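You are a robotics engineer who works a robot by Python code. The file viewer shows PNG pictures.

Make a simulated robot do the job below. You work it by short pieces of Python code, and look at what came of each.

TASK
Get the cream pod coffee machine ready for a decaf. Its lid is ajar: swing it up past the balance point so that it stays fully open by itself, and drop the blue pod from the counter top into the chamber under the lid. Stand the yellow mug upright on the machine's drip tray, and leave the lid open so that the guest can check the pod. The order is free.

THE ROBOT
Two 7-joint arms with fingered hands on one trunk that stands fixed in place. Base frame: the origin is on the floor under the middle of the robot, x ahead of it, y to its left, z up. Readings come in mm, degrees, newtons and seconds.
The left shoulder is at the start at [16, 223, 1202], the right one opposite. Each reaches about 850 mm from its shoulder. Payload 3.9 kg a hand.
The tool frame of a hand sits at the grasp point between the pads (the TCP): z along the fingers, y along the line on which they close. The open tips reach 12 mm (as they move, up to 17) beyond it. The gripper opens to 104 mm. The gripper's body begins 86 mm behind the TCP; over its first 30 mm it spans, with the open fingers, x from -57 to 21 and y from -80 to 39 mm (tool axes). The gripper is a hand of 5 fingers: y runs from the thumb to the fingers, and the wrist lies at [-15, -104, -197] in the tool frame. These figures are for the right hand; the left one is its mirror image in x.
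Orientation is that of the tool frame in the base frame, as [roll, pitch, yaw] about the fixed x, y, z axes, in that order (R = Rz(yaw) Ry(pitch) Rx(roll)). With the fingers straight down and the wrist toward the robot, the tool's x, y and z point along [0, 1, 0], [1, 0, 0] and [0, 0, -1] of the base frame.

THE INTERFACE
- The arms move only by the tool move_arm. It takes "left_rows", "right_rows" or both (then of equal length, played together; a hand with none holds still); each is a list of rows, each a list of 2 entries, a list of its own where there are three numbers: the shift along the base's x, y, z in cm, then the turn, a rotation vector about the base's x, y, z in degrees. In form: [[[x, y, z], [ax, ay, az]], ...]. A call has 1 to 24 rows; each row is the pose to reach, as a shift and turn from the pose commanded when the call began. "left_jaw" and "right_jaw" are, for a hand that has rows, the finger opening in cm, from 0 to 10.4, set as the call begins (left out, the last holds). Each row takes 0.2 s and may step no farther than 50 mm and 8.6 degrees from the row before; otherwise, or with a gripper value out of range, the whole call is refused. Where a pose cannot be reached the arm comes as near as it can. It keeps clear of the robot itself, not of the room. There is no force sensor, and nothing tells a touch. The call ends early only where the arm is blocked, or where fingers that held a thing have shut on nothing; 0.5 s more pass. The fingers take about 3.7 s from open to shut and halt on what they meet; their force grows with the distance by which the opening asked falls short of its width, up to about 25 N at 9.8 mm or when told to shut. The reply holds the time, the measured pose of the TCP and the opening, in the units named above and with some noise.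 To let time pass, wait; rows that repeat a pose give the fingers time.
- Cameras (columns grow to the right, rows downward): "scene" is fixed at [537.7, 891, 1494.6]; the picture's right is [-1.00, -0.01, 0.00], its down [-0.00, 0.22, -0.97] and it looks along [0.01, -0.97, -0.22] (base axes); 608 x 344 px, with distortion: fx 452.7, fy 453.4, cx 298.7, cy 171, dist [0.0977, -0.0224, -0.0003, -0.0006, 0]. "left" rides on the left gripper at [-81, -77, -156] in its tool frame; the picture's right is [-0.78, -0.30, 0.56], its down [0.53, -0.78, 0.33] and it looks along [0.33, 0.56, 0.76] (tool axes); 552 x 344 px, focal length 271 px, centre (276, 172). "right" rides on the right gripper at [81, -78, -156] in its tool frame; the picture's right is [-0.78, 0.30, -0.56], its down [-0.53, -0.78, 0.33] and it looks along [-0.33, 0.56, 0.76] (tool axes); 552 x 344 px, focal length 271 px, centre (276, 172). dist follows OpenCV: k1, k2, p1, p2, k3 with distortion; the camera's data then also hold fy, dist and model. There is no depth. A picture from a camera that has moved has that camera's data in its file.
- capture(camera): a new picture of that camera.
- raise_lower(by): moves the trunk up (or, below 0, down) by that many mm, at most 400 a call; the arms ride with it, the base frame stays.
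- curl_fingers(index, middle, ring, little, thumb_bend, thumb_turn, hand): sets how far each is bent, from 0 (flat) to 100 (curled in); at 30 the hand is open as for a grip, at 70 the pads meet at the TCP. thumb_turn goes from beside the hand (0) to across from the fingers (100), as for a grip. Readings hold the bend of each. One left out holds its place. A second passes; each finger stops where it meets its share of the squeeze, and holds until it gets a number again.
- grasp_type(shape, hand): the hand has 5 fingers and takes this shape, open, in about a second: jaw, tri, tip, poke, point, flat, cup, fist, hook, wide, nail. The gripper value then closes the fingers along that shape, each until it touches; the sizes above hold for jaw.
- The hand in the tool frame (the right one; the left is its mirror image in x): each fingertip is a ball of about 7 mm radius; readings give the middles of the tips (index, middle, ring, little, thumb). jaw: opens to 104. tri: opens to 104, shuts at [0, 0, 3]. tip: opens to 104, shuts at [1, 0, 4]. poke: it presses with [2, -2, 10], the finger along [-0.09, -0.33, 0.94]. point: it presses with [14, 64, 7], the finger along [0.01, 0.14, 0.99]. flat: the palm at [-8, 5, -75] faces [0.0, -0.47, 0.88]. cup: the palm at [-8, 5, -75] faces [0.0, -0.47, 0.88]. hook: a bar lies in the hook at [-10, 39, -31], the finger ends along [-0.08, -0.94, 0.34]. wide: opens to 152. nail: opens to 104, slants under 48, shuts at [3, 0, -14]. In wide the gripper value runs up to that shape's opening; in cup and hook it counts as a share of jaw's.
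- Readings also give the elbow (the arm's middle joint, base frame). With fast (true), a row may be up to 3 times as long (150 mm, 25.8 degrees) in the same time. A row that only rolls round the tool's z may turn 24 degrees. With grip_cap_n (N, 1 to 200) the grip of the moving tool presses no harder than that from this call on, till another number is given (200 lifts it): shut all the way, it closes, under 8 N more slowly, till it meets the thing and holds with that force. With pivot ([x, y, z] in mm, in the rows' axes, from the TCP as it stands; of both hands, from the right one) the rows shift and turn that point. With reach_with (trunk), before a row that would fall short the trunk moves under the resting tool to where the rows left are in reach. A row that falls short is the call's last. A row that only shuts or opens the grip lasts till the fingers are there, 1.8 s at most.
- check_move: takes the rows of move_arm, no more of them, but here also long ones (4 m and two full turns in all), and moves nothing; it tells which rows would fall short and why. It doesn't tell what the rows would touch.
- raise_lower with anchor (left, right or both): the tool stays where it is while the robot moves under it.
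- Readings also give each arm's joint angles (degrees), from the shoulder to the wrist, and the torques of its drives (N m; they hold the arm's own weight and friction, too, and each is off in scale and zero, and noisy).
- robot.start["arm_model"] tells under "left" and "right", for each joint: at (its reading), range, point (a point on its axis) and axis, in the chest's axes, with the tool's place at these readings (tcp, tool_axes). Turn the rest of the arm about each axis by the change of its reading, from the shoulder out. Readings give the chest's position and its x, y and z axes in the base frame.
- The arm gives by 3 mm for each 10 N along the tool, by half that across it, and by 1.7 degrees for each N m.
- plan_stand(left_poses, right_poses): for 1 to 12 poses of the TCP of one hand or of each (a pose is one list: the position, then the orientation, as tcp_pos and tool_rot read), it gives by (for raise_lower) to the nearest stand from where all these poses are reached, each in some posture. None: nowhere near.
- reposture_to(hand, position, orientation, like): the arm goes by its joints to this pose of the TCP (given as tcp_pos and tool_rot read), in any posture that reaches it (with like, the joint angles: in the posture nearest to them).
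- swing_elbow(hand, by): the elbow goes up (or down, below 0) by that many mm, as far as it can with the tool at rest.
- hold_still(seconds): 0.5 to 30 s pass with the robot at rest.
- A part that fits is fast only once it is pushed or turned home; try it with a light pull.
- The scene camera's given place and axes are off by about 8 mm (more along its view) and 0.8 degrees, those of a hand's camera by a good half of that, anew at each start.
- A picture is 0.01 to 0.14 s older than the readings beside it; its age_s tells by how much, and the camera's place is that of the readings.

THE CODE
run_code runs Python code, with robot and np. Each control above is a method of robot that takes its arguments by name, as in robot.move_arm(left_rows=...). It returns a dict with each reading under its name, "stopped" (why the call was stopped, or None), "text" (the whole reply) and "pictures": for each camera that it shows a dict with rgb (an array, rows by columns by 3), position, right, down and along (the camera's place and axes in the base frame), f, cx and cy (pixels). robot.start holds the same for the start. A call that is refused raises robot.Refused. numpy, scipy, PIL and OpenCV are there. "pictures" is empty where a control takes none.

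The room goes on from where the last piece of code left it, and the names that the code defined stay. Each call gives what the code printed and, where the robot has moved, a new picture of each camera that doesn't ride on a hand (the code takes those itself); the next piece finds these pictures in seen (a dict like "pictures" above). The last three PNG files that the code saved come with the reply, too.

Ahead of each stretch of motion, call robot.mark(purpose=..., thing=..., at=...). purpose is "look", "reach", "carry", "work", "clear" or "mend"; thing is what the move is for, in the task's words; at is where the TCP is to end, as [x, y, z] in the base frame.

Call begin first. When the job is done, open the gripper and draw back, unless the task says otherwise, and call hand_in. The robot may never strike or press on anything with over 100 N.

Request:
begin()

```text
The code runs in /workdir/runs/start0.
time_s: 0.0
left_tcp_pos: [367.7, -9.4, 1475.6]
left_tool_rot: [-180.0, 0.0, 90.0]
left_finger_gap: 103.5
left_shape: jaw
left_bend: [30.0, 30.0, 30.0, 30.0, 30.0, 97.0]
left_fingertips: [[-5.8, 57.8, 2.7], [11.3, 59.1, 4.5], [28.2, 59.9, -0.2], [43.9, 56.7, -19.0], [0.4, -59.0, 2.4]]
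left_joint angles: [148.9, 4.7, -80.9, 56.5, -77.9, 110.0, -124.2]
left_joint torques: [15.25, 2.51, 2.09, -2.16, -0.52, -0.46, -0.11]
left_elbow: [191.6, 228.1, 1482.4]
right_tcp_pos: [254.8, -353.9, 1526.9]
right_tool_rot: [-180.0, -0.1, 90.1]
right_finger_gap: 103.7
right_shape: jaw
right_bend: [30.0, 30.0, 30.0, 30.0, 30.0, 97.0]
right_fingertips: [[6.6, 57.9, 2.5], [-11.2, 59.6, 4.0], [-28.7, 59.2, -0.5], [-42.6, 57.2, -19.1], [-0.3, -58.9, 1.8]]
right_joint angles: [9.5, 142.8, 41.7, 62.7, 131.1, -108.3, 11.9]
right_joint torques: [2.98, 8.59, 1.78, -2.24, -0.28, 0.78, 0.01]
right_elbow: [-8.2, -412.4, 1468.9]
trunk travel left (down, up): [-317.0, 74.0]
chest position: [-25.5, -0.8, 1202.8]
chest axes: [[0.9998, 0.0, -0.0209], [0.0, 1.0, 0.0015], [0.0209, -0.0015, 0.9998]]
at 0 s; pictures: scene
```

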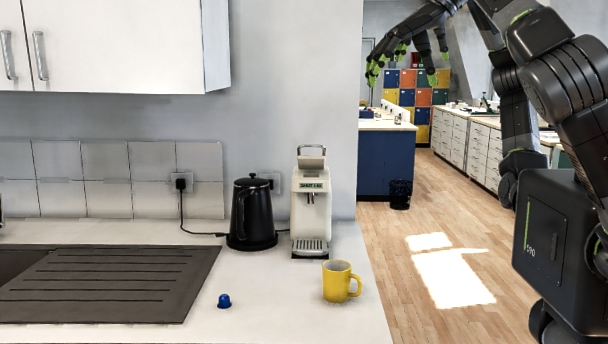

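```python
from PIL import Image
import json
print(robot.start.keys())
print(robot.start['arm_model'])
def save(p,name,s=2,crop=None):
    im=Image.fromarray(p['rgb'])
    if crop: im=im.crop(crop)
    im=im.resize((int(im.width*s),int(im.height*s)),Image.BICUBIC); im.save(name)
P0={}
for c in ['scene','left','right']:
    r=robot.capture(camera=c)
    P0[c]=r['pictures'][c]
    print({k:v for k,v in P0[c].items() if k!='rgb'})
save(P0['scene'],'s.png',6,(200,130,400,330))
save(P0['left'],'l.png');save(P0['right'],'r.png')
```

```text
dict_keys(['stopped', 'text', 'time_s', 'left_tcp_pos', 'left_tool_rot', 'left_finger_gap', 'left_shape', 'left_bend', 'left_fingertips', 'left_joint angles', 'left_joint torques', 'left_elbow', 'right_tcp_pos', 'right_tool_rot', 'right_finger_gap', 'right_shape', 'right_bend', 'right_fingertips', 'right_joint angles', 'right_joint torques', 'right_elbow', 'trunk travel left (down, up)', 'chest position', 'chest axes', 'pictures', 'arm_model'])
{'left': {'at': [148.95, 4.7, -80.86, 56.48, -77.87, 109.99, -124.19], 'range': [[-66.0, 170.0], [-23.0, 147.0], [-147.0, 147.0], [2.0, 144.0], [-164.0, 164.0], [-115.0, 115.0], [-172.0, 172.0]], 'point': [[40.7, 155.4, 0.4], [40.7, 224.9, 0.3], [91.2, 233.1, 84.1], [207.4, 232.5, 282.9], [236.9, 169.8, 353.4], [279.1, 10.7, 476.5], [313.1, 10.5, 433.3]], 'axis': [[0.0, -1.0, 0.0015], [-0.8564, 0.0008, 0.5163], [-0.5145, -0.0833, -0.8534], [0.8523, -0.1592, -0.4983], [-0.2055, 0.7741, -0.5987], [0.6494, 0.5656, 0.5084], [-0.6178, 0.0026, 0.7863]], 'slides': [False, False, False, False, False, False, False], 'tcp': [387.5, -5.1, 281.5], 'tool_axes': [[-0.0019, 1.0, -0.0048], [0.9998, 0.002, 0.0202], [0.0202, -0.0048, -0.9998]]}, 'right': {'at': [9.49, 142.79, 41.75, 62.75, 131.07, -108.35, 11.87], 'range':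 [[-66.0, 170.0], [-23.0, 147.0], [-147.0, 147.0], [2.0, 144.0], [-164.0, 164.0], [-115.0, 115.0], [-172.0, 172.0]], 'point': [[40.7, -151.7, 0.9], [40.7, -221.2, 1.0], [27.8, -280.5, 78.3], [11.2, -408.3, 269.0], [54.5, -404.9, 357.7], [164.7, -364.7, 526.7], [198.7, -364.7, 483.4]], 'axis': [[0.0, -1.0, 0.0015], [-0.9864, -0.0002, -0.1643], [-0.1309, -0.6035, 0.7866], [-0.7309, 0.5948, 0.3347], [0.5356, 0.1958, 0.8215], [0.1612, -0.9786, 0.1281], [0.6182, -0.001, -0.786]], 'slides': [False, False, False, False, False, False, False], 'tcp': [273.2, -349.9, 331.6], 'tool_axes': [[0.0005, 1.0, -0.001], [0.9998, -0.0005, 0.0207], [0.0207, -0.001, -0.9998]]}}
{'position': array([ 537.7,  891. , 1494.6]), 'right': array([-0.9999, -0.0104,  0.    ]), 'down': array([-0.0023,  0.224 , -0.9746]), 'along': array([ 0.0101, -0.9745, -0.224 ]), 'f': 452.7, 'cx': 298.7, 'cy': 171.0, 'fy': 453.4, 'dist': array([ 0.0977, -0.0224, -0.0003, -0.0006,  0.    ]), 'model': 'radial', 'age_s': 0.095}
{'position': array([ 290.1,  -90.7, 1630.1]), 'right': array([-0.294 , -0.7776, -0.5558]), 'down': array([-0.7777,  0.5326, -0.3339]), 'along': array([ 0.5557,  0.3341, -0.7613]), 'f': 270.6, 'cx': 276.0, 'cy': 172.0, 'age_s': 0.042}
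{'position': array([ 177.7, -273.5, 1683.1]), 'right': array([ 0.2961, -0.7774,  0.5548]), 'down': array([-0.7765, -0.5341, -0.3341]), 'along': array([ 0.5561, -0.3319, -0.7619]), 'f': 270.6, 'cx': 276.0, 'cy': 172.0, 'age_s': 0.038}
at 0 s; pictures: s.png, l.png, r.png
```

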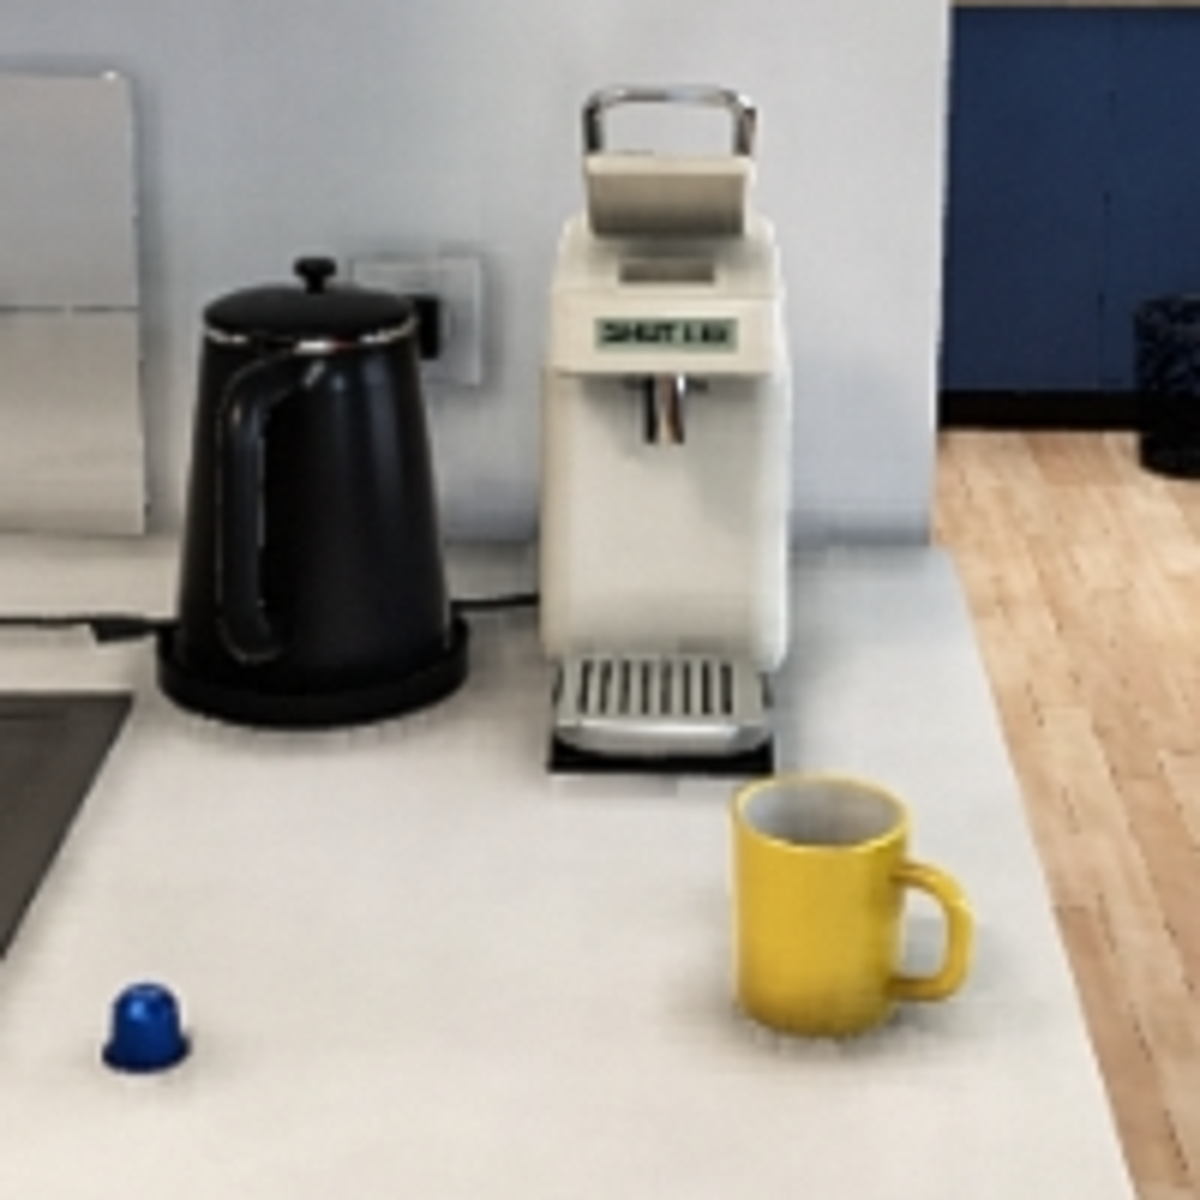

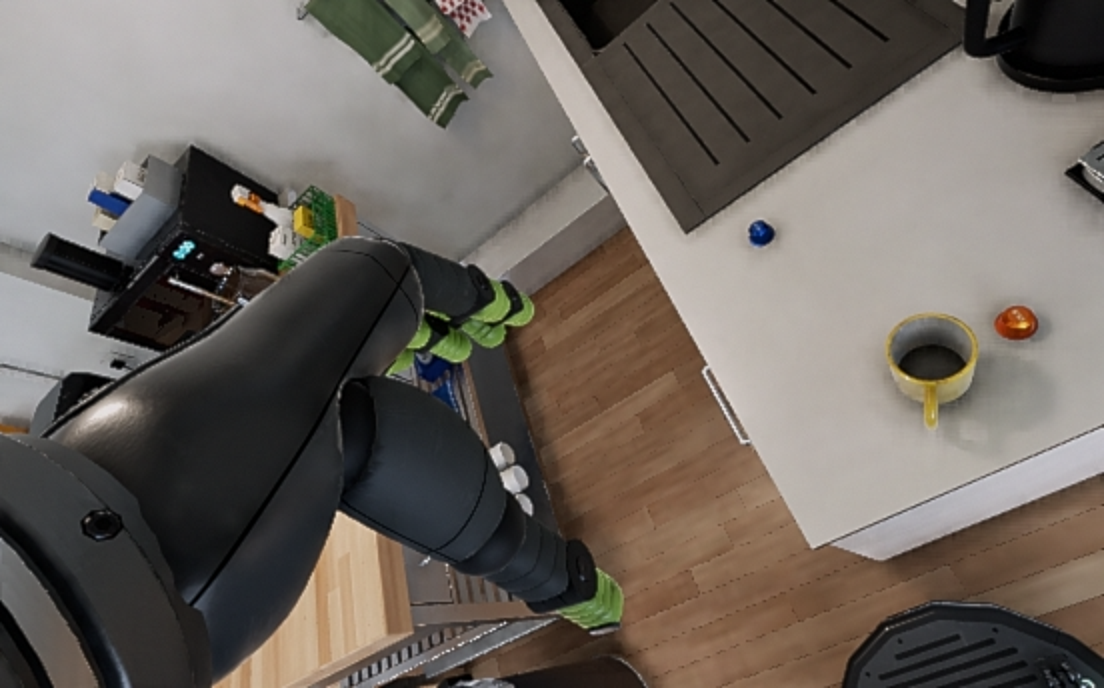

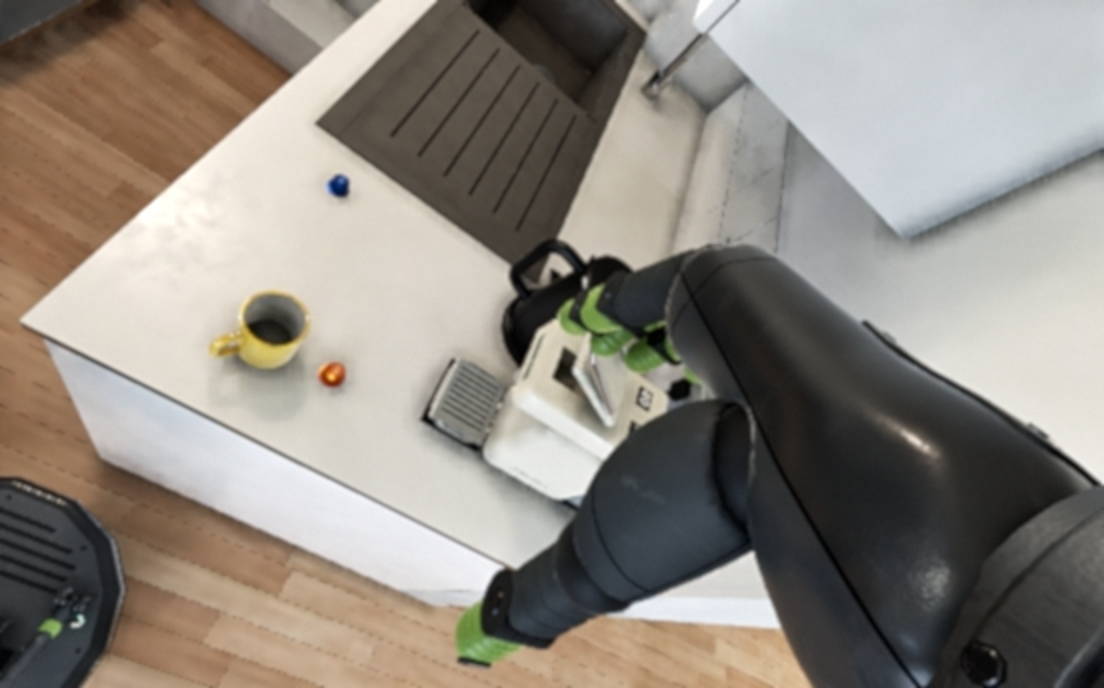

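```python
import cv2
from PIL import ImageDraw
from scipy.spatial.transform import Rotation as Rot
from scipy.optimize import least_squares
np.set_printoptions(precision=2,suppress=True,linewidth=150)
def Kof(p): return np.array([[p['f'],0,p['cx']],[0,p.get('fy',p['f']),p['cy']],[0,0,1.]])
def Rc(p): return np.array([p['right'],p['down'],p['along']])
def ray(p,uv):
    d=np.array(p.get('dist',np.zeros(5)),float)
    x=cv2.undistortPoints(np.array([[uv]],float),Kof(p),d)[0,0]
    v=Rc(p).T@np.array([x[0],x[1],1.]); return np.array(p['position'],float),v/np.linalg.norm(v)
def proj(p,X):
    X=np.atleast_2d(np.array(X,float))
    Xc=(X-p['position'])@Rc(p).T
    return cv2.projectPoints(Xc,np.zeros(3),np.zeros(3),Kof(p),np.array(p.get('dist',np.zeros(5)),float))[0][:,0]
def onz(p,uv,z,ax=2):
    o,v=ray(p,uv); return o+v*(z-o[ax])/v[ax]
def tri(*obs):
    A=np.zeros((3,3));b=np.zeros(3)
    for p,uv in obs:
        o,v=ray(p,uv);M=np.eye(3)-np.outer(v,v);A+=M;b+=M@o
    X=np.linalg.solve(A,b)
    return X,[ (proj(p,X)[0]-uv).round(1) for p,uv in obs]
def zoom(p,name,crop,s=8,pts=None,grid=10):
    im=Image.fromarray(p['rgb']).crop(crop); im=im.resize((im.width*s,im.height*s),Image.BICUBIC)
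    d=ImageDraw.Draw(im)
    for u in range((crop[0]//grid+1)*grid,crop[2],grid):
        x=(u-crop[0]+.5)*s; d.line([x,0,x,8],fill='red'); d.text((x-8,10),str(u),fill='red')
        for v in range((crop[1]//grid+1)*grid,crop[3],grid):
            y=(v-crop[1]+.5)*s; d.ellipse([x-1,y-1,x+1,y+1],fill='red')
    for v in range((crop[1]//grid+1)*grid,crop[3],grid):
        y=(v-crop[1]+.5)*s; d.line([0,y,8,y],fill='red'); d.text((10,y-5),str(v),fill='red')
    if pts is not None:
        for u,v in proj(p,pts):
            x=(u-crop[0]+.5)*s;y=(v-crop[1]+.5)*s; d.ellipse([x-2,y-2,x+2,y+2],fill='magenta')
    im.save(name)
def avg(c,n=8):
    ps=[robot.capture(camera=c)['pictures'][c] for i in range(n)]
    p=dict(ps[0]); p['rgb']=np.mean([q['rgb'] for q in ps],0).round().astype(np.uint8)
    for k in ['position','right','down','along']: p[k]=np.mean([q[k] for q in ps],0)
    return p
S0,L0,R0=avg('scene'),avg('left'),avg('right')
zoom(S0,'s.png',(270,135,380,310),7)
zoom(L0,'l.png',(370,60,552,230),6)
zoom(R0,'r.png',(195,130,345,265),8)
```

```text
at 0 s; pictures: s.png, l.png, r.png
```

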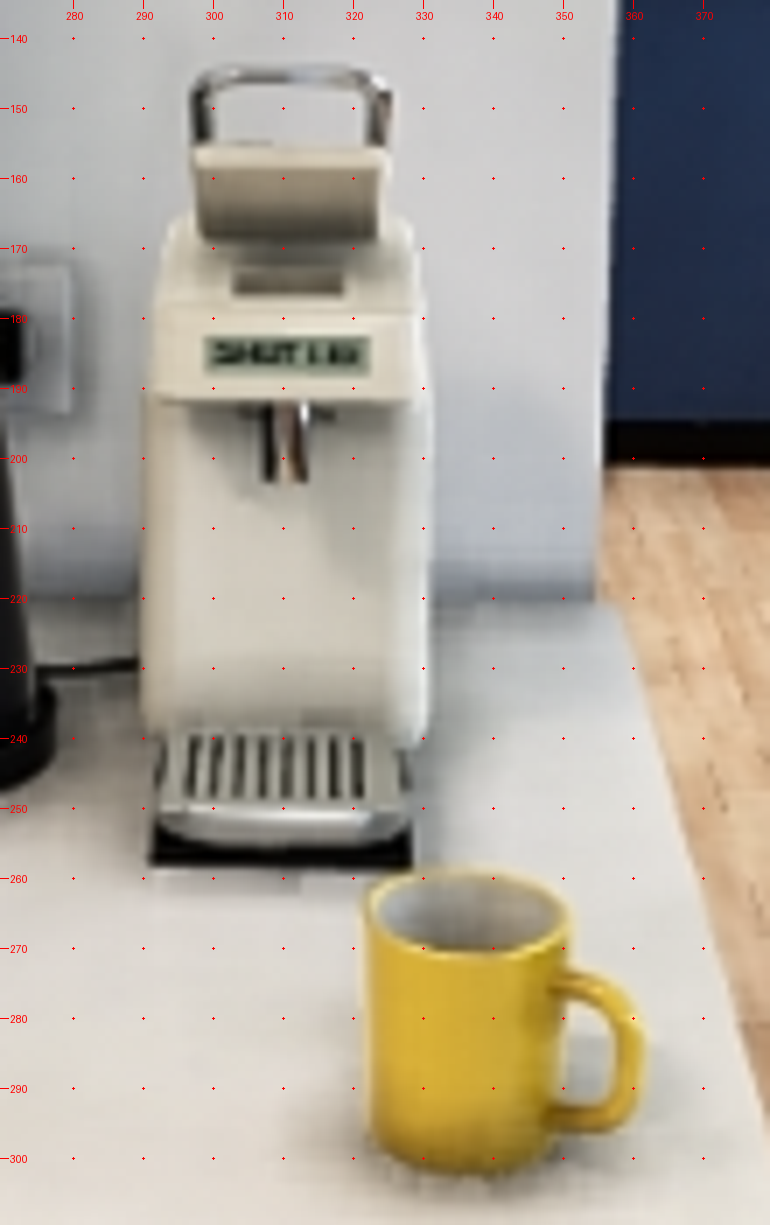

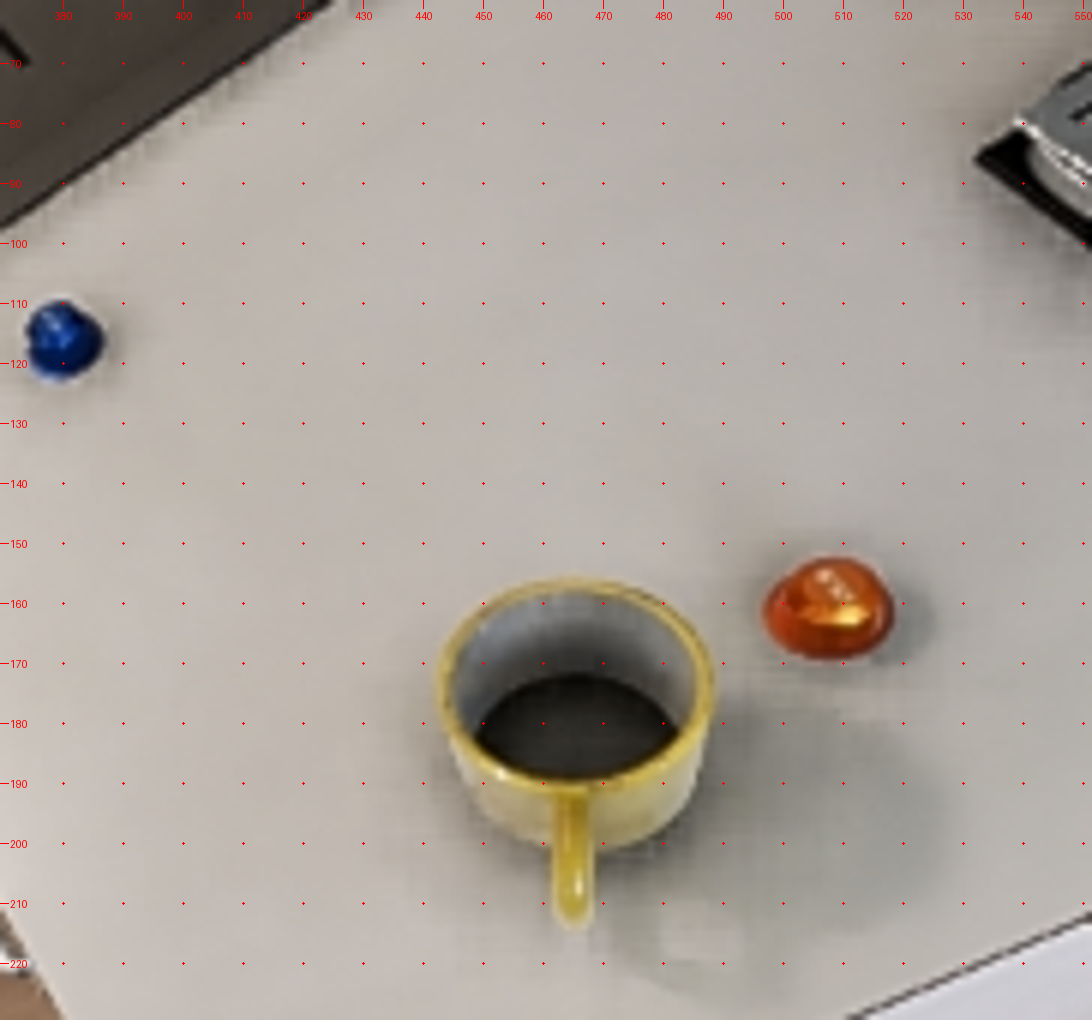

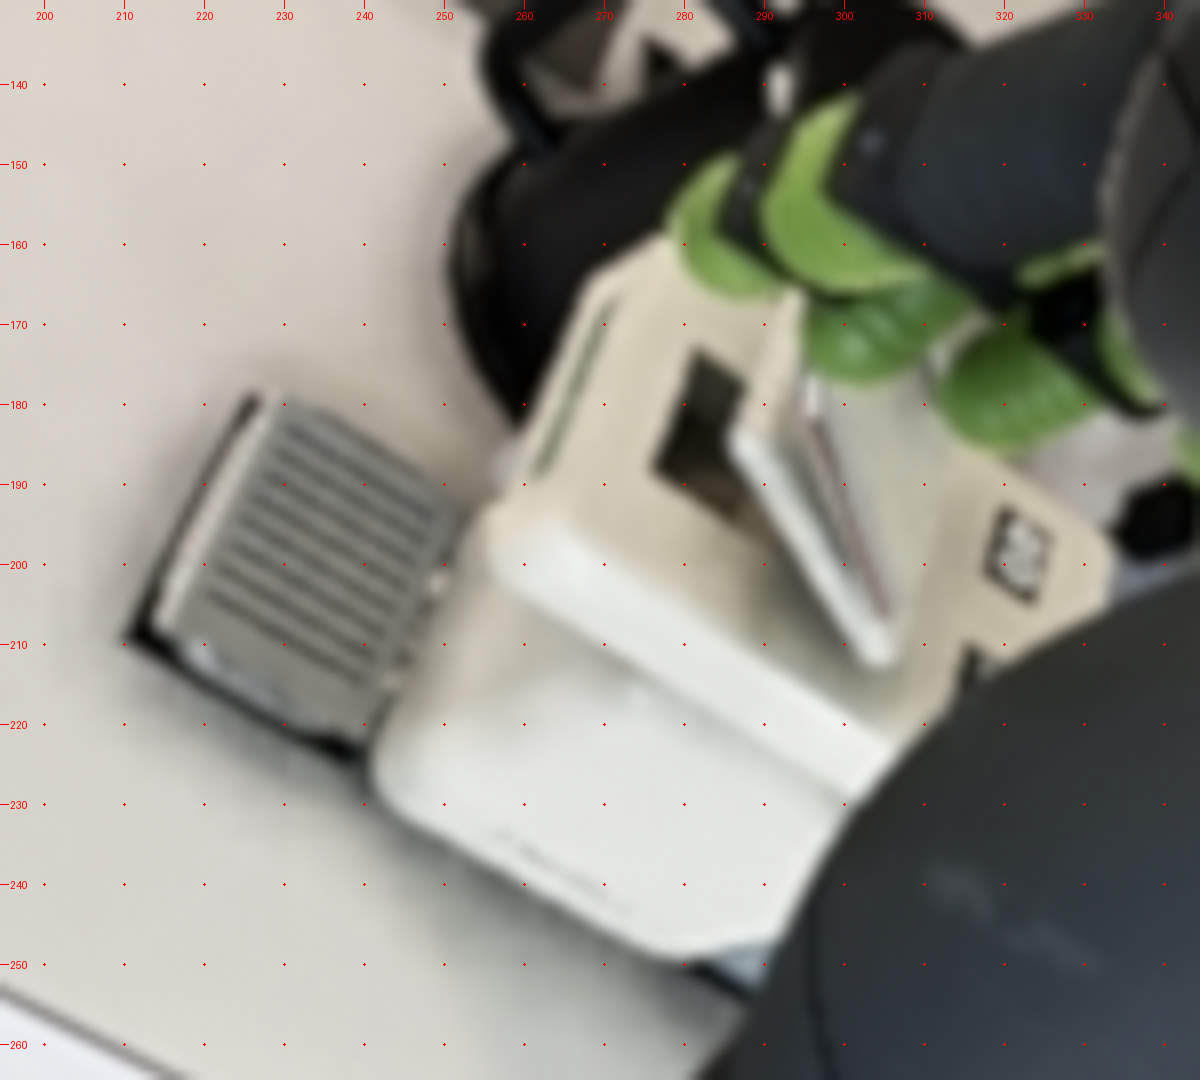

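```python
zoom(S0,'s.png',(140,230,280,335),8)
zoom(L0,'l.png',(290,0,490,135),6)
zoom(R0,'r.png',(95,45,285,205),6)
```

```text
at 0 s; pictures: s.png, l.png, r.png
```

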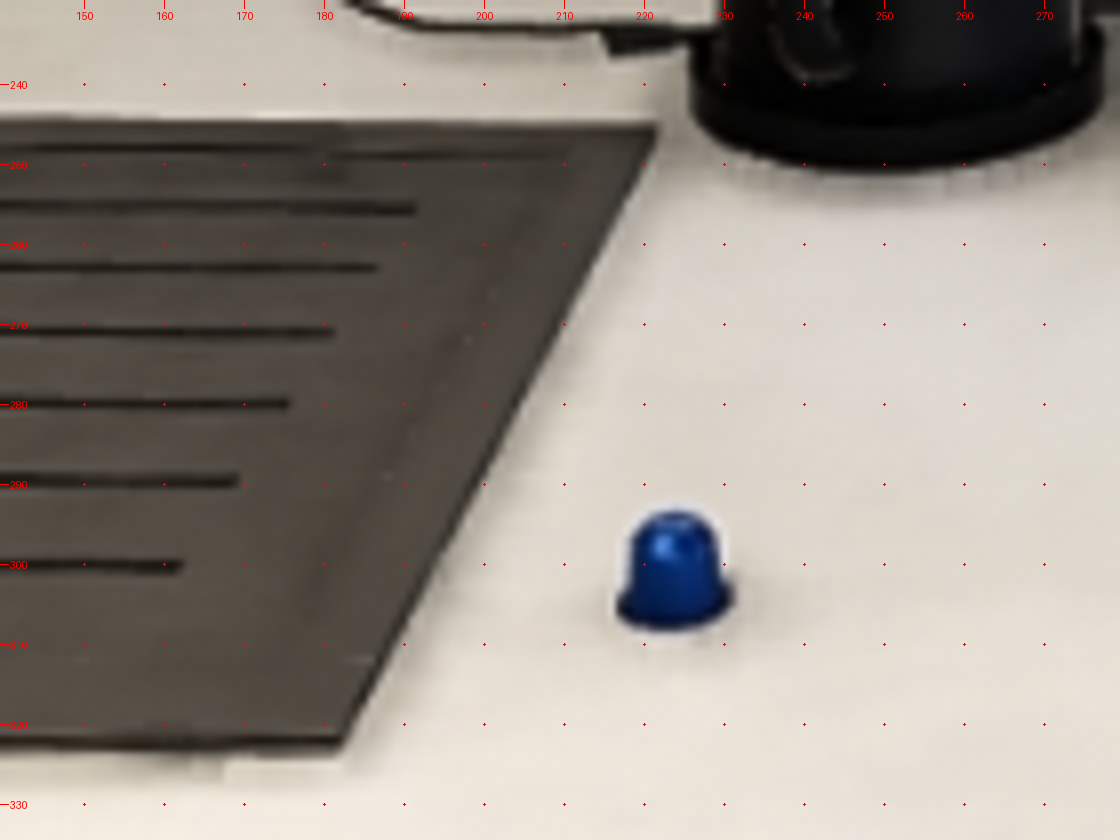

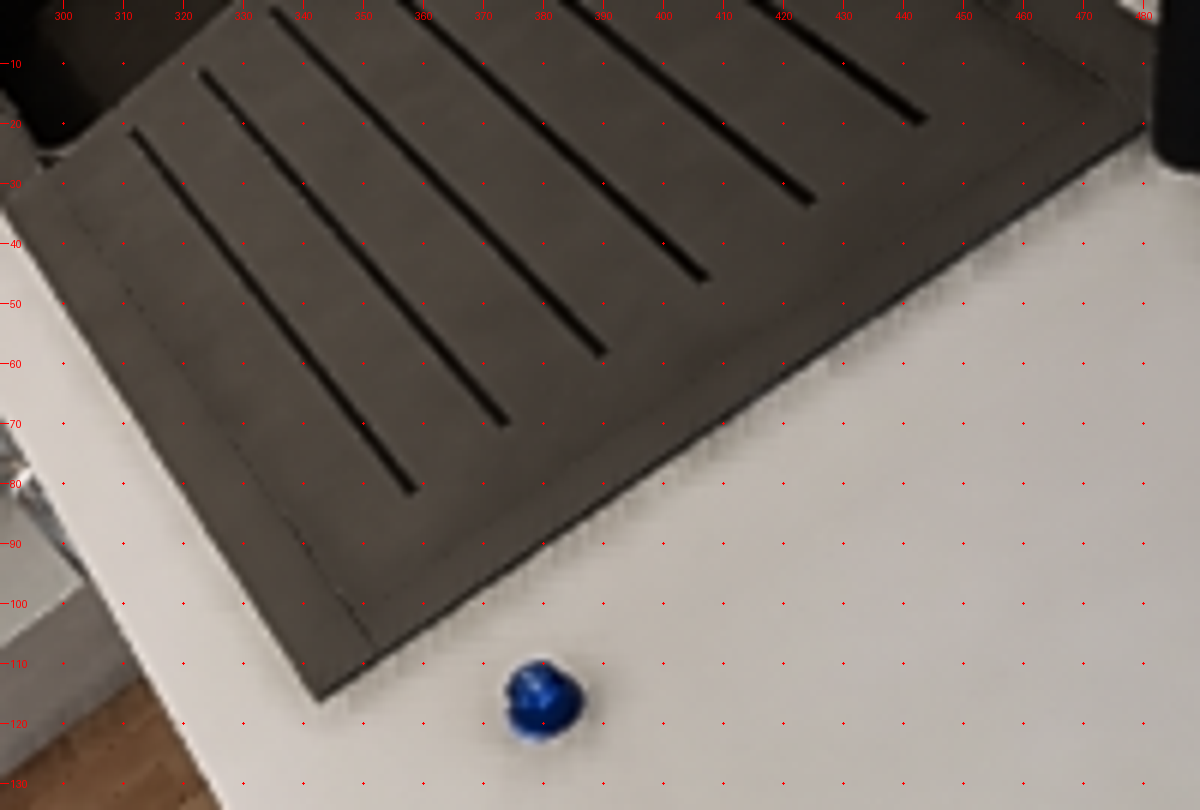

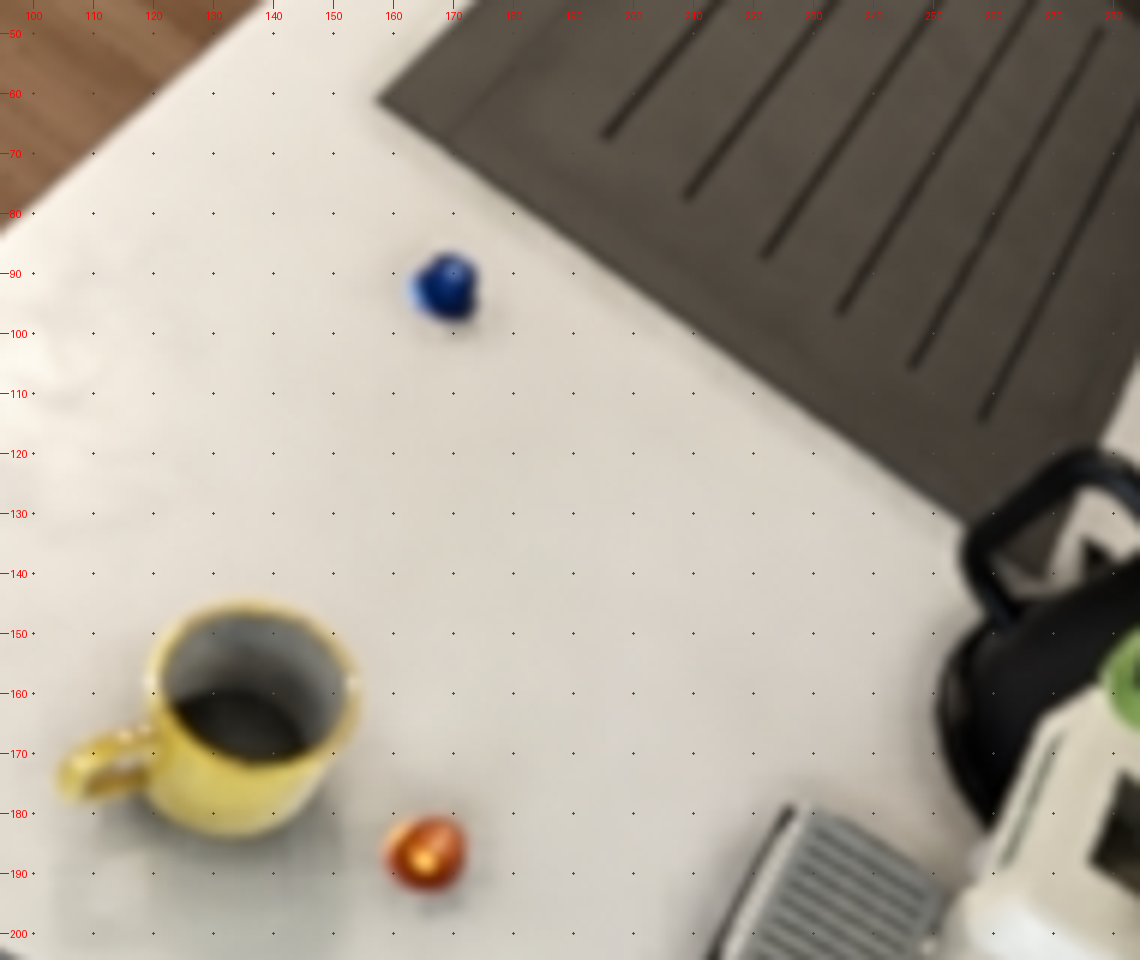

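```python
VIEWS={'S0':(S0,'scene'),'L0':(L0,'left'),'R0':(R0,'right')}
OBS={
'sinkc':{'S0':(182.2,322.3),'L0':(342.7,116),'R0':(157,61)},
'g1':{'S0':(162.2,300.4),'L0':(358.4,81.3),'R0':(195.2,67.8)},
'g2':{'S0':(169.2,289.7),'L0':(373.8,70.2),'R0':(208.6,78)},
'g3':{'S0':(175.6,280),'L0':(390,58.5),'R0':(221.6,87.8)},
'g4':{'S0':(181.3,271),'L0':(407.3,46.1),'R0':(234.2,97.2)},
'g5':{'S0':(186.8,263),'L0':(425,33.3),'R0':(246.2,106.2)},
'g6':{'S0':(191.7,255.6),'L0':(443.6,19.8),'R0':(257.8,114.8)},
'podtop':{'S0':(223.9,294.6),'L0':(378.8,112.8),'R0':(169.7,89)},
'mugrim':{'S0':(336.2,264.8),'L0':(465.4,173.8),'R0':(136.6,158.8)},
'orange':{'L0':(508,157.5),'R0':(166.3,185.2)},
'baseFL':{'S0':(290.7,258.2),'L0':(531.7,86),'R0':(226,178.3)},
'baseFR':{'S0':(328.5,258.6),'R0':(210,209.5)},
'chFL':{'S0':(302.7,176.8),'R0':(281.7,173)},
'chFR':{'S0':(318.7,176.8),'R0':(275.6,188)},
'lidFR':{'S0':(324.6,157),'R0':(286.5,184.5)},
'lidBR':{'S0':(323.6,168.5),'R0':(304.5,212.5)},
'dispTL':{'S0':(298.7,182.7),'R0':(271.8,166.5)},
'dispBR':{'S0':(322.5,188),'R0':(261,189.5)},
'cornerC':{'L0':(406.2,274),'R0':(10,160.5)},
}
CAMS=['scene','left','right']
def corr(p,c,E):
    e=E[c]; R=Rc(p); q=dict(p)
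    U,_,Vt=np.linalg.svd(R);R=U@Vt
    q['position']=p['position']+R.T@e[:3]
    R2=Rot.from_rotvec(np.radians(e[3:])).as_matrix().T@R
    q['right'],q['down'],q['along']=R2
    return q
def BA(extra=None,show=True):
    global E,PT
    names=list(OBS)
    X0=[tri(*[(VIEWS[v][0],uv) for v,uv in OBS[n].items()])[0] for n in names]
    def res(x):
        E={c:x[6*i:6*i+6] for i,c in enumerate(CAMS)}
        X=dict(zip(names,x[18:].reshape(-1,3)))
        V={v:corr(p,c,E) for v,(p,c) in VIEWS.items()}
        r=[]
        for n in names:
            for v,uv in OBS[n].items(): r+=list((proj(V[v],X[n])[0]-uv)/0.6)
        r+=list(x[:6]/[5,5,8,.5,.5,.5])+list(x[6:12]/[3,3,4,.3,.3,.3])+list(x[12:18]/[3,3,4,.3,.3,.3])
        r+=[(X['g%d'%i][2]-X['g1'][2])/1 for i in range(2,7)]
        r+=[(X[k][2]-X['cornerC'][2])/1.5 for k in ['baseFL','baseFR']]
        if extra: r+=extra(X)
        return np.array(r)
    s=least_squares(res,np.r_[np.zeros(18),np.ravel(X0)],loss='soft_l1',f_scale=2)
    x=s.x;E={c:x[6*i:6*i+6] for i,c in enumerate(CAMS)};PT=dict(zip(names,x[18:].reshape(-1,3)))
    print(E)
    if show:
      for n,x0 in zip(names,X0): print(n,PT[n],x0,{v:(proj(corr(*VIEWS[v],E),PT[n])[0]-uv).round(1).tolist() for v,uv in OBS[n].items()})
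BA()
```

```text
{'scene': array([-1.43, -0.98, -1.32,  0.05, -1.27, -0.38]), 'left': array([ 0.52,  1.41, -2.34,  0.08,  0.39, -0.02]), 'right': array([ 0.1 , -0.91,  2.31,  0.1 , -0.12,  0.34])}
sinkc [843.42 -68.32 911.26] [827.58 -67.56 921.58] {'S0': [-0.2, -0.2], 'L0': [-0.1, 0.2], 'R0': [-0.0, 0.3]}
g1 [ 923.54 -168.86  910.66] [ 903.78 -166.16  923.31] {'S0': [-0.1, -0.1], 'L0': [0.2, 0.1], 'R0': [-0.2, -0.0]}
g2 [ 923.22 -224.48  910.7 ] [ 902.43 -220.52  924.06] {'S0': [-0.1, 0.0], 'L0': [0.3, -0.0], 'R0': [-0.2, -0.2]}
g3 [ 923.   -280.36  910.69] [ 901.23 -275.05  924.72] {'S0': [-0.0, 0.1], 'L0': [0.2, -0.1], 'R0': [-0.2, -0.2]}
g4 [ 923.1  -336.96  910.66] [ 900.29 -330.03  925.38] {'S0': [0.1, 0.1], 'L0': [0.0, -0.2], 'R0': [-0.1, -0.1]}
g5 [ 922.64 -392.6   910.64] [ 898.84 -383.93  926.15] {'S0': [0.1, 0.1], 'L0': [0.0, -0.1], 'R0': [-0.1, -0.1]}
g6 [ 922.6  -448.46  910.61] [ 897.77 -437.76  926.93] {'S0': [0.1, -0.0], 'L0': [-0.1, -0.1], 'R0': [-0.0, 0.0]}
podtop [ 761.52 -155.58  934.39] [ 746.11 -153.08  944.12] {'S0': [0.3, 0.1], 'L0': [-0.5, 0.1], 'R0': [0.5, 0.1]}
mugrim [ 476.41 -208.96  994.6 ] [ 466.73 -205.59  998.72] {'S0': [0.5, 0.0], 'L0': [-0.4, 0.1], 'R0': [0.5, 0.1]}
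orange [ 483.47 -303.73  926.8 ] [ 496.99 -308.84  887.45] {'L0': [0.1, 0.7], 'R0': [0.7, -0.5]}
baseFL [ 608.93 -447.9   905.61] [ 594.23 -439.98  916.43] {'S0': [-0.1, -0.0], 'L0': [0.0, -0.4], 'R0': [-0.7, 0.3]}
baseFR [ 489.62 -448.38  905.87] [ 470.36 -445.7   911.61] {'S0': [-0.2, 0.1], 'R0': [-0.1, 0.2]}
chFL [ 573.02 -518.03 1153.8 ] [ 549.36 -510.35 1162.36] {'S0': [0.0, 0.0], 'R0': [0.0, -0.0]}
chFR [ 522.35 -515.34 1155.37] [ 499.82 -507.93 1163.25] {'S0': [-0.1, -0.1], 'R0': [-0.1, 0.1]}
lidFR [ 504.05 -507.9  1220.84] [ 481.41 -499.69 1228.65] {'S0': [0.0, 0.0], 'R0': [0.0, -0.0]}
lidBR [ 504.66 -612.47 1160.85] [ 481.01 -601.17 1170.07] {'S0': [-0.1, -0.1], 'R0': [-0.0, 0.1]}
dispTL [ 583.81 -491.55 1140.01] [ 560.73 -485.14 1148.37] {'S0': [0.4, 0.3], 'R0': [0.3, -0.3]}
dispBR [ 512.15 -491.66 1126.11] [ 490.06 -485.35 1133.31] {'S0': [-0.7, -0.5], 'R0': [-0.4, 0.5]}
cornerC [362.02   4.33 905.61] [370.55  18.36 851.63] {'L0': [0.4, -0.1], 'R0': [-0.2, -0.3]}
at 0 s; pictures: none, as the robot has not moved
```

```python
S=corr(S0,'scene',E);L=corr(L0,'left',E);R=corr(R0,'right',E)
print('handle leg on x=508',[onz(R,uv,508,0) for uv in [(305.3,206),(296,181),(295,174)]])
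for y in [-480,-490,-500,-510,-520,-540]: print(y,onz(S,(311,145),y,1))
print('chamber back',onz(S,(310.5,172.6),1154.5),onz(R,(287,195),1154.5))
print('tray slot', tri((S,(321,248.6)),(R,(220.3,203.5))),tri((S,(320.5,239.5)),(R,(239.5,215))))
print('head bottom',onz(S,(310,192),-491,1),'top',onz(S,(310,179),-491,1),'spout',onz(S,(310,203),-505,1))
print('mug rim',[onz(L,uv,995) for uv in [(442.3,173),(488.5,175),(465,155.7),(465,191.8)]])
print('mug handle',tri((S,(361.8,286)),(L,(465,213.5)),(R,(104,175))))
print('mug bottom front',onz(S,(336,302.5),905))
print('pod base',onz(S,(223.8,304.8),905.5),onz(S,(216.3,305),905.5),onz(S,(231.3,304.5),905.5),onz(L,(380.2,116.8),905.5))
print('wall',onz(S,(355,220),905),onz(S,(280,220),905))
print('kettle',onz(S,(252,251),905))
def ori(z,x):
    z=np.array(z,float);z/=np.linalg.norm(z);x=np.array(x,float);x=x-z*(x@z);x/=np.linalg.norm(x)
    return Rot.from_matrix(np.c_[x,np.cross(z,x),z])
def side(a,p,roll=0):
    a,p=np.radians([a,p]);return ori([np.cos(a)*np.cos(p),-np.sin(a)*np.cos(p),-np.sin(p)],[0,0,1])*Rot.from_euler('z',roll,degrees=True)
def rpy(R): return R.as_euler('xyz',degrees=True).tolist()
DOWN=ori([0,0,-1],[0,1,0])
def ps(*poses):
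    try:
        r=robot.plan_stand(right_poses=[list(map(float,p))+rpy(R) for p,R in poses]);return r['text']
    except robot.Refused as e: return str(e)
print(ps(([761,-156,922],DOWN)))
for t in [10,20,30]: print(t,ps(([761,-156,922],Rot.from_euler('y',-t,degrees=True)*DOWN)))
print(ps(([476,-209,975],side(25,15))))
print(ps(([549,-495,1000],side(60,15))))
print(ps(([547,-542,1175],DOWN)))
```

```text
handle leg on x=508 [array([ 508.  , -595.25, 1183.28]), array([ 508.  , -514.3 , 1246.31]), array([ 508.  , -496.76, 1264.67])]
-480 [ 547.08 -480.   1263.53]
-490 [ 547.14 -490.   1261.84]
-500 [ 547.2  -500.   1260.15]
-510 [ 547.26 -510.   1258.45]
-520 [ 547.32 -520.   1256.76]
-540 [ 547.43 -540.   1253.37]
chamber back [ 548.59 -575.7  1154.5 ] [ 524.44 -552.41 1154.5 ]
tray slot (array([ 512.35, -462.31,  933.15]), [array([0.1, 0.1]), array([ 0.1, -0.1])]) (array([ 511.79, -532.83,  935.26]), [array([0.5, 0.3]), array([ 0.4, -0.4])])
head bottom [ 549.17 -491.   1111.22] top [ 549.46 -491.   1153.55] spout [ 549.02 -505.   1070.73]
mug rim [array([ 500.18, -177.19,  995.  ]), array([ 453.15, -238.75,  995.  ]), array([ 509.45, -231.37,  995.  ]), array([ 444.81, -187.5 ,  995.  ])]
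mug handle (array([ 415.01, -168.11,  957.37]), [array([-0.1,  0.1]), array([ 0.7, -0.1]), array([-0.4, -0.3])])
mug bottom front [ 478.17 -179.15  905.  ]
pod base [ 763.71 -157.84  905.5 ] [ 782.48 -156.53  905.5 ] [ 744.98 -159.69  905.5 ] [ 765.9  -155.85  905.5 ]
wall [ 372.34 -826.54  905.  ] [ 669.75 -814.6   905.  ]
kettle [ 738.91 -502.62  905.  ]
by: -300.0
10 by: -300.0
20 by: -300.0
30 by: -200.0
by: 0.0
by: -100.0
by: 0.0
at 0 s; pictures: scene
```

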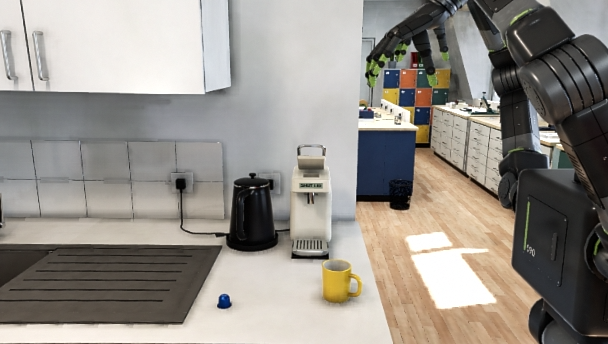

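```python
AM=robot.start['arm_model']['right']
Q0=np.array(AM['at']);RNG=np.array(AM['range']);PTS=np.array(AM['point']);AX=np.array(AM['axis']);AX/=np.linalg.norm(AX,axis=1)[:,None]
last=robot.start
def chest(r): return np.array(r['chest position']),np.array(r['chest axes']).T
def fk(q,ch):
    Rr=np.eye(3);t=np.zeros(3);pts=[]
    for i in range(7):
        pts.append(Rr@PTS[i]+t)
        Ri=cv2.Rodrigues(AX[i]*np.radians(q[i]-Q0[i]))[0]
        t=t+Rr@(PTS[i]-Ri@PTS[i]);Rr=Rr@Ri
    c,C=ch
    return c+C@(Rr@np.array(AM['tcp'])+t),C@Rr@np.array(AM['tool_axes']).T,c+np.array(pts)@C.T
CH=chest(last)
print(fk(Q0,CH))
def ik(p,R,q0,ch,w=0.02):
    def f(q):
        t,Rm,_=fk(q,ch)
        return np.r_[t-p,300*(Rot.from_matrix(Rm)*R.inv()).as_rotvec(),w*(q-q0)]
    s=least_squares(f,np.clip(q0,RNG[:,0]+2.1,RNG[:,1]-2.1),bounds=(RNG[:,0]+2,RNG[:,1]-2),max_nfev=60)
    return s.x,np.linalg.norm(s.fun[:6])
def allik(p,R,ch,n=14):
    rs=np.random.RandomState(0)
    for i in range(n):
        q0=Q0 if i==0 else rs.uniform(RNG[:,0],RNG[:,1])
        q,e=ik(np.array(p,float),R,q0,ch)
        if e<2 or i==0: print(i,q.round(0),round(e,1),'elbow',fk(q,ch)[2][3].round(0))
for p,R_ in [([530,-500,1200],side(40,15)),([476,-209,975],side(25,15)),([549,-495,1000],side(60,15)),([764,-157,922],Rot.from_euler('y',-30,degrees=True)*DOWN),([547,-542,1175],DOWN)]:
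    print(p);allik(p,R_,CH)
```

```text
(array([ 254.58, -351.2 , 1528.1 ]), array([[ 0.,  1., -0.],
       [ 1., -0.,  0.],
       [ 0., -0., -1.]]), array([[  15.21, -152.5 , 1202.62],
       [  15.21, -222.  , 1202.62],
       [   3.93, -281.42, 1280.08],
       [  -8.68, -409.5 , 1470.9 ],
       [  36.47, -406.24, 1558.68],
       [ 150.18, -366.29, 1725.41],
       [ 183.26, -366.23, 1681.4 ]]))
[530, -500, 1200]
0 [ -64.  122.   71.   99.   28. -113.  170.] 55.5 elbow [ 188. -491. 1275.]
1 [ 53. -11.  25.  99. -81. -69. 106.] 0.0 elbow [ 281. -166. 1019.]
3 [ 52.  35. -22.  99. 142. 112. -49.] 0.1 elbow [ 240. -402. 1044.]
5 [ -41.  145.   22.   99.   58.  -96. -153.] 0.0 elbow [ 212. -404. 1392.]
6 [ 48.  16.  -2.  99. -58. -97. 116.] 0.0 elbow [ 258. -312. 1001.]
7 [ 59. -21.  37.  99. -90. -57. 105.] 0.0 elbow [ 287. -116. 1053.]
8 [ 121.   51. -126.   99.   36. -113. -169.] 0.1 elbow [ 208. -468. 1302.]
9 [ 50.  -3.  16.  99. -73. -79. 108.] 0.0 elbow [ 275. -213. 1002.]
10 [ -55.  130.   48.   99. -140.  111.   14.] 0.0 elbow [ 208. -462. 1316.]
11 [ 133.  -20.  145.   99.  108.  -37. -146.] 0.0 elbow [ 259. -123. 1399.]
12 [ 122.   51. -126.   99.   36. -113. -169.] 0.0 elbow [ 208. -468. 1302.]
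13 [ 51.  -6.  19.  99. 104.  75. -73.] 0.0 elbow [ 278. -194. 1007.]
[476, -209, 975]
0 [  22.    5.  -42.  103.  -68. -113.  149.] 0.0 elbow [ 147. -235.  902.]
1 [ 102.    2. -142.  103. -112.  113.   66.] 0.0 elbow [ 340. -219. 1250.]
2 [  22.    5.  -42.  103.  -68. -113.  149.] 0.0 elbow [ 147. -235.  902.]
6 [  21.    3.  -40.  103.  -70. -112.  148.] 0.0 elbow [ 142. -229.  900.]
7 [  8. -21. -17. 103. -92. -82. 144.] 0.0 elbow [ 69. -99. 903.]
9 [ 13.  -8. -28. 103. -82. -97. 144.] 0.0 elbow [ 100. -165.  891.]
12 [ 102.    2. -142.  103.   68. -113. -114.] 0.0 elbow [ 340. -219. 1250.]
13 [  9. -17. -20. 103.  90.  86. -37.] 0.0 elbow [  76. -117.  898.]
[549, -495, 1000]
0 [  47.   22.  -28.   64.  -46. -113.  165.] 0.0 elbow [ 247. -334. 1000.]
1 [ 43.   1.   9.  64. -84. -92. 155.] 0.0 elbow [ 249. -230.  973.]
2 [  47.   22.  -28.   64.  -46. -113.  165.] 0.0 elbow [ 247. -334. 1000.]
3 [ 47.  22. -28.  64. 134. 113. -15.] 0.0 elbow [ 247. -334. 1000.]
5 [  90.   32. -123.   64.   46. -113. -148.] 0.0 elbow [ 302. -382. 1186.]
6 [  45.   17.  -20.   64.  -55. -109.  161.] 0.0 elbow [ 246. -314.  988.]
7 [  47.   -9.   28.   64. -102.  -81.  156.] 0.0 elbow [ 259. -178.  988.]
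8 [  90.   32. -123.   64.   46. -113. -148.] 0.1 elbow [ 302. -382. 1186.]
9 [ 44.  -1.  12.  64. -87. -90. 155.] 0.0 elbow [ 251. -221.  974.]
10 [ 55. -19.  51.  64.  56.  68. -19.] 0.0 elbow [ 276. -130. 1026.]
11 [  99.  -13.  145.   64.  135.  -64. -149.] 0.0 elbow [ 337. -160. 1228.]
12 [  90.   32. -123.   64.   46. -113. -148.] 0.0 elbow [ 302. -382. 1186.]
13 [ 47. -10.  29.  64.  77.  80. -24.] 0.0 elbow [ 260. -174.  990.]
[764, -157, 922]
0 [-64. 145.  30.  88. 162.  26. -28.] 160.5 elbow [ 271. -402. 1302.]
1 [ 50.  -5.  -1.  52.  -9. -34.   7.] 0.1 elbow [ 275. -193. 1004.]
2 [  80.   19. -102.   52.   15.  -31.   88.] 0.0 elbow [ 324. -312. 1137.]
5 [  88.   16. -123.   51. -162.   29.  -74.] 0.4 elbow [ 334. -297. 1175.]
6 [ 50.  -6.   1.  52. -10. -34.   5.] 0.0 elbow [ 274. -189. 1004.]
7 [ 56. -21.  38.  52. -17. -30. -27.] 0.0 elbow [ 277. -116. 1036.]
8 [  88.   16. -122.   51. -162.   29.  -75.] 0.4 elbow [ 333. -297. 1174.]
9 [ 52.   4. -21.  52.  -4. -35.  24.] 0.0 elbow [ 280. -237. 1010.]
10 [  88.   16. -122.   51. -162.   29.  -75.] 0.5 elbow [ 333. -297. 1174.]
12 [ 65.  18. -66.  52.   8. -34.  61.] 0.0 elbow [ 304. -305. 1071.]
[547, -542, 1175]
0 [-38. 123.  34.  59. 124. -58. -11.] 0.0 elbow [ 149. -489. 1339.]
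2 [  83.   56.  -33.   59. -119.   92.  170.] 0.1 elbow [ 208. -487. 1193.]
4 [141.  23. 145.  59.  38.  52. 124.] 0.0 elbow [ 219. -359. 1421.]
6 [ 78.  49. -14.  59.  46. -99. -15.] 0.0 elbow [ 233. -466. 1173.]
7 [107.   8.  80.  59. -65. -90. -65.] 0.0 elbow [ 323. -290. 1293.]
9 [  88.   19.   44.   59.  -23. -106.  -49.] 0.0 elbow [ 322. -340. 1199.]
12 [-32. 145. -12.  59.   1.  47. 142.] 0.0 elbow [ 179. -413. 1413.]
13 [ 81.  54. -26.  59.  56. -94. -11.] 0.1 elbow [ 216. -481. 1186.]
at 0 s; pictures: none, as the robot has not moved
```

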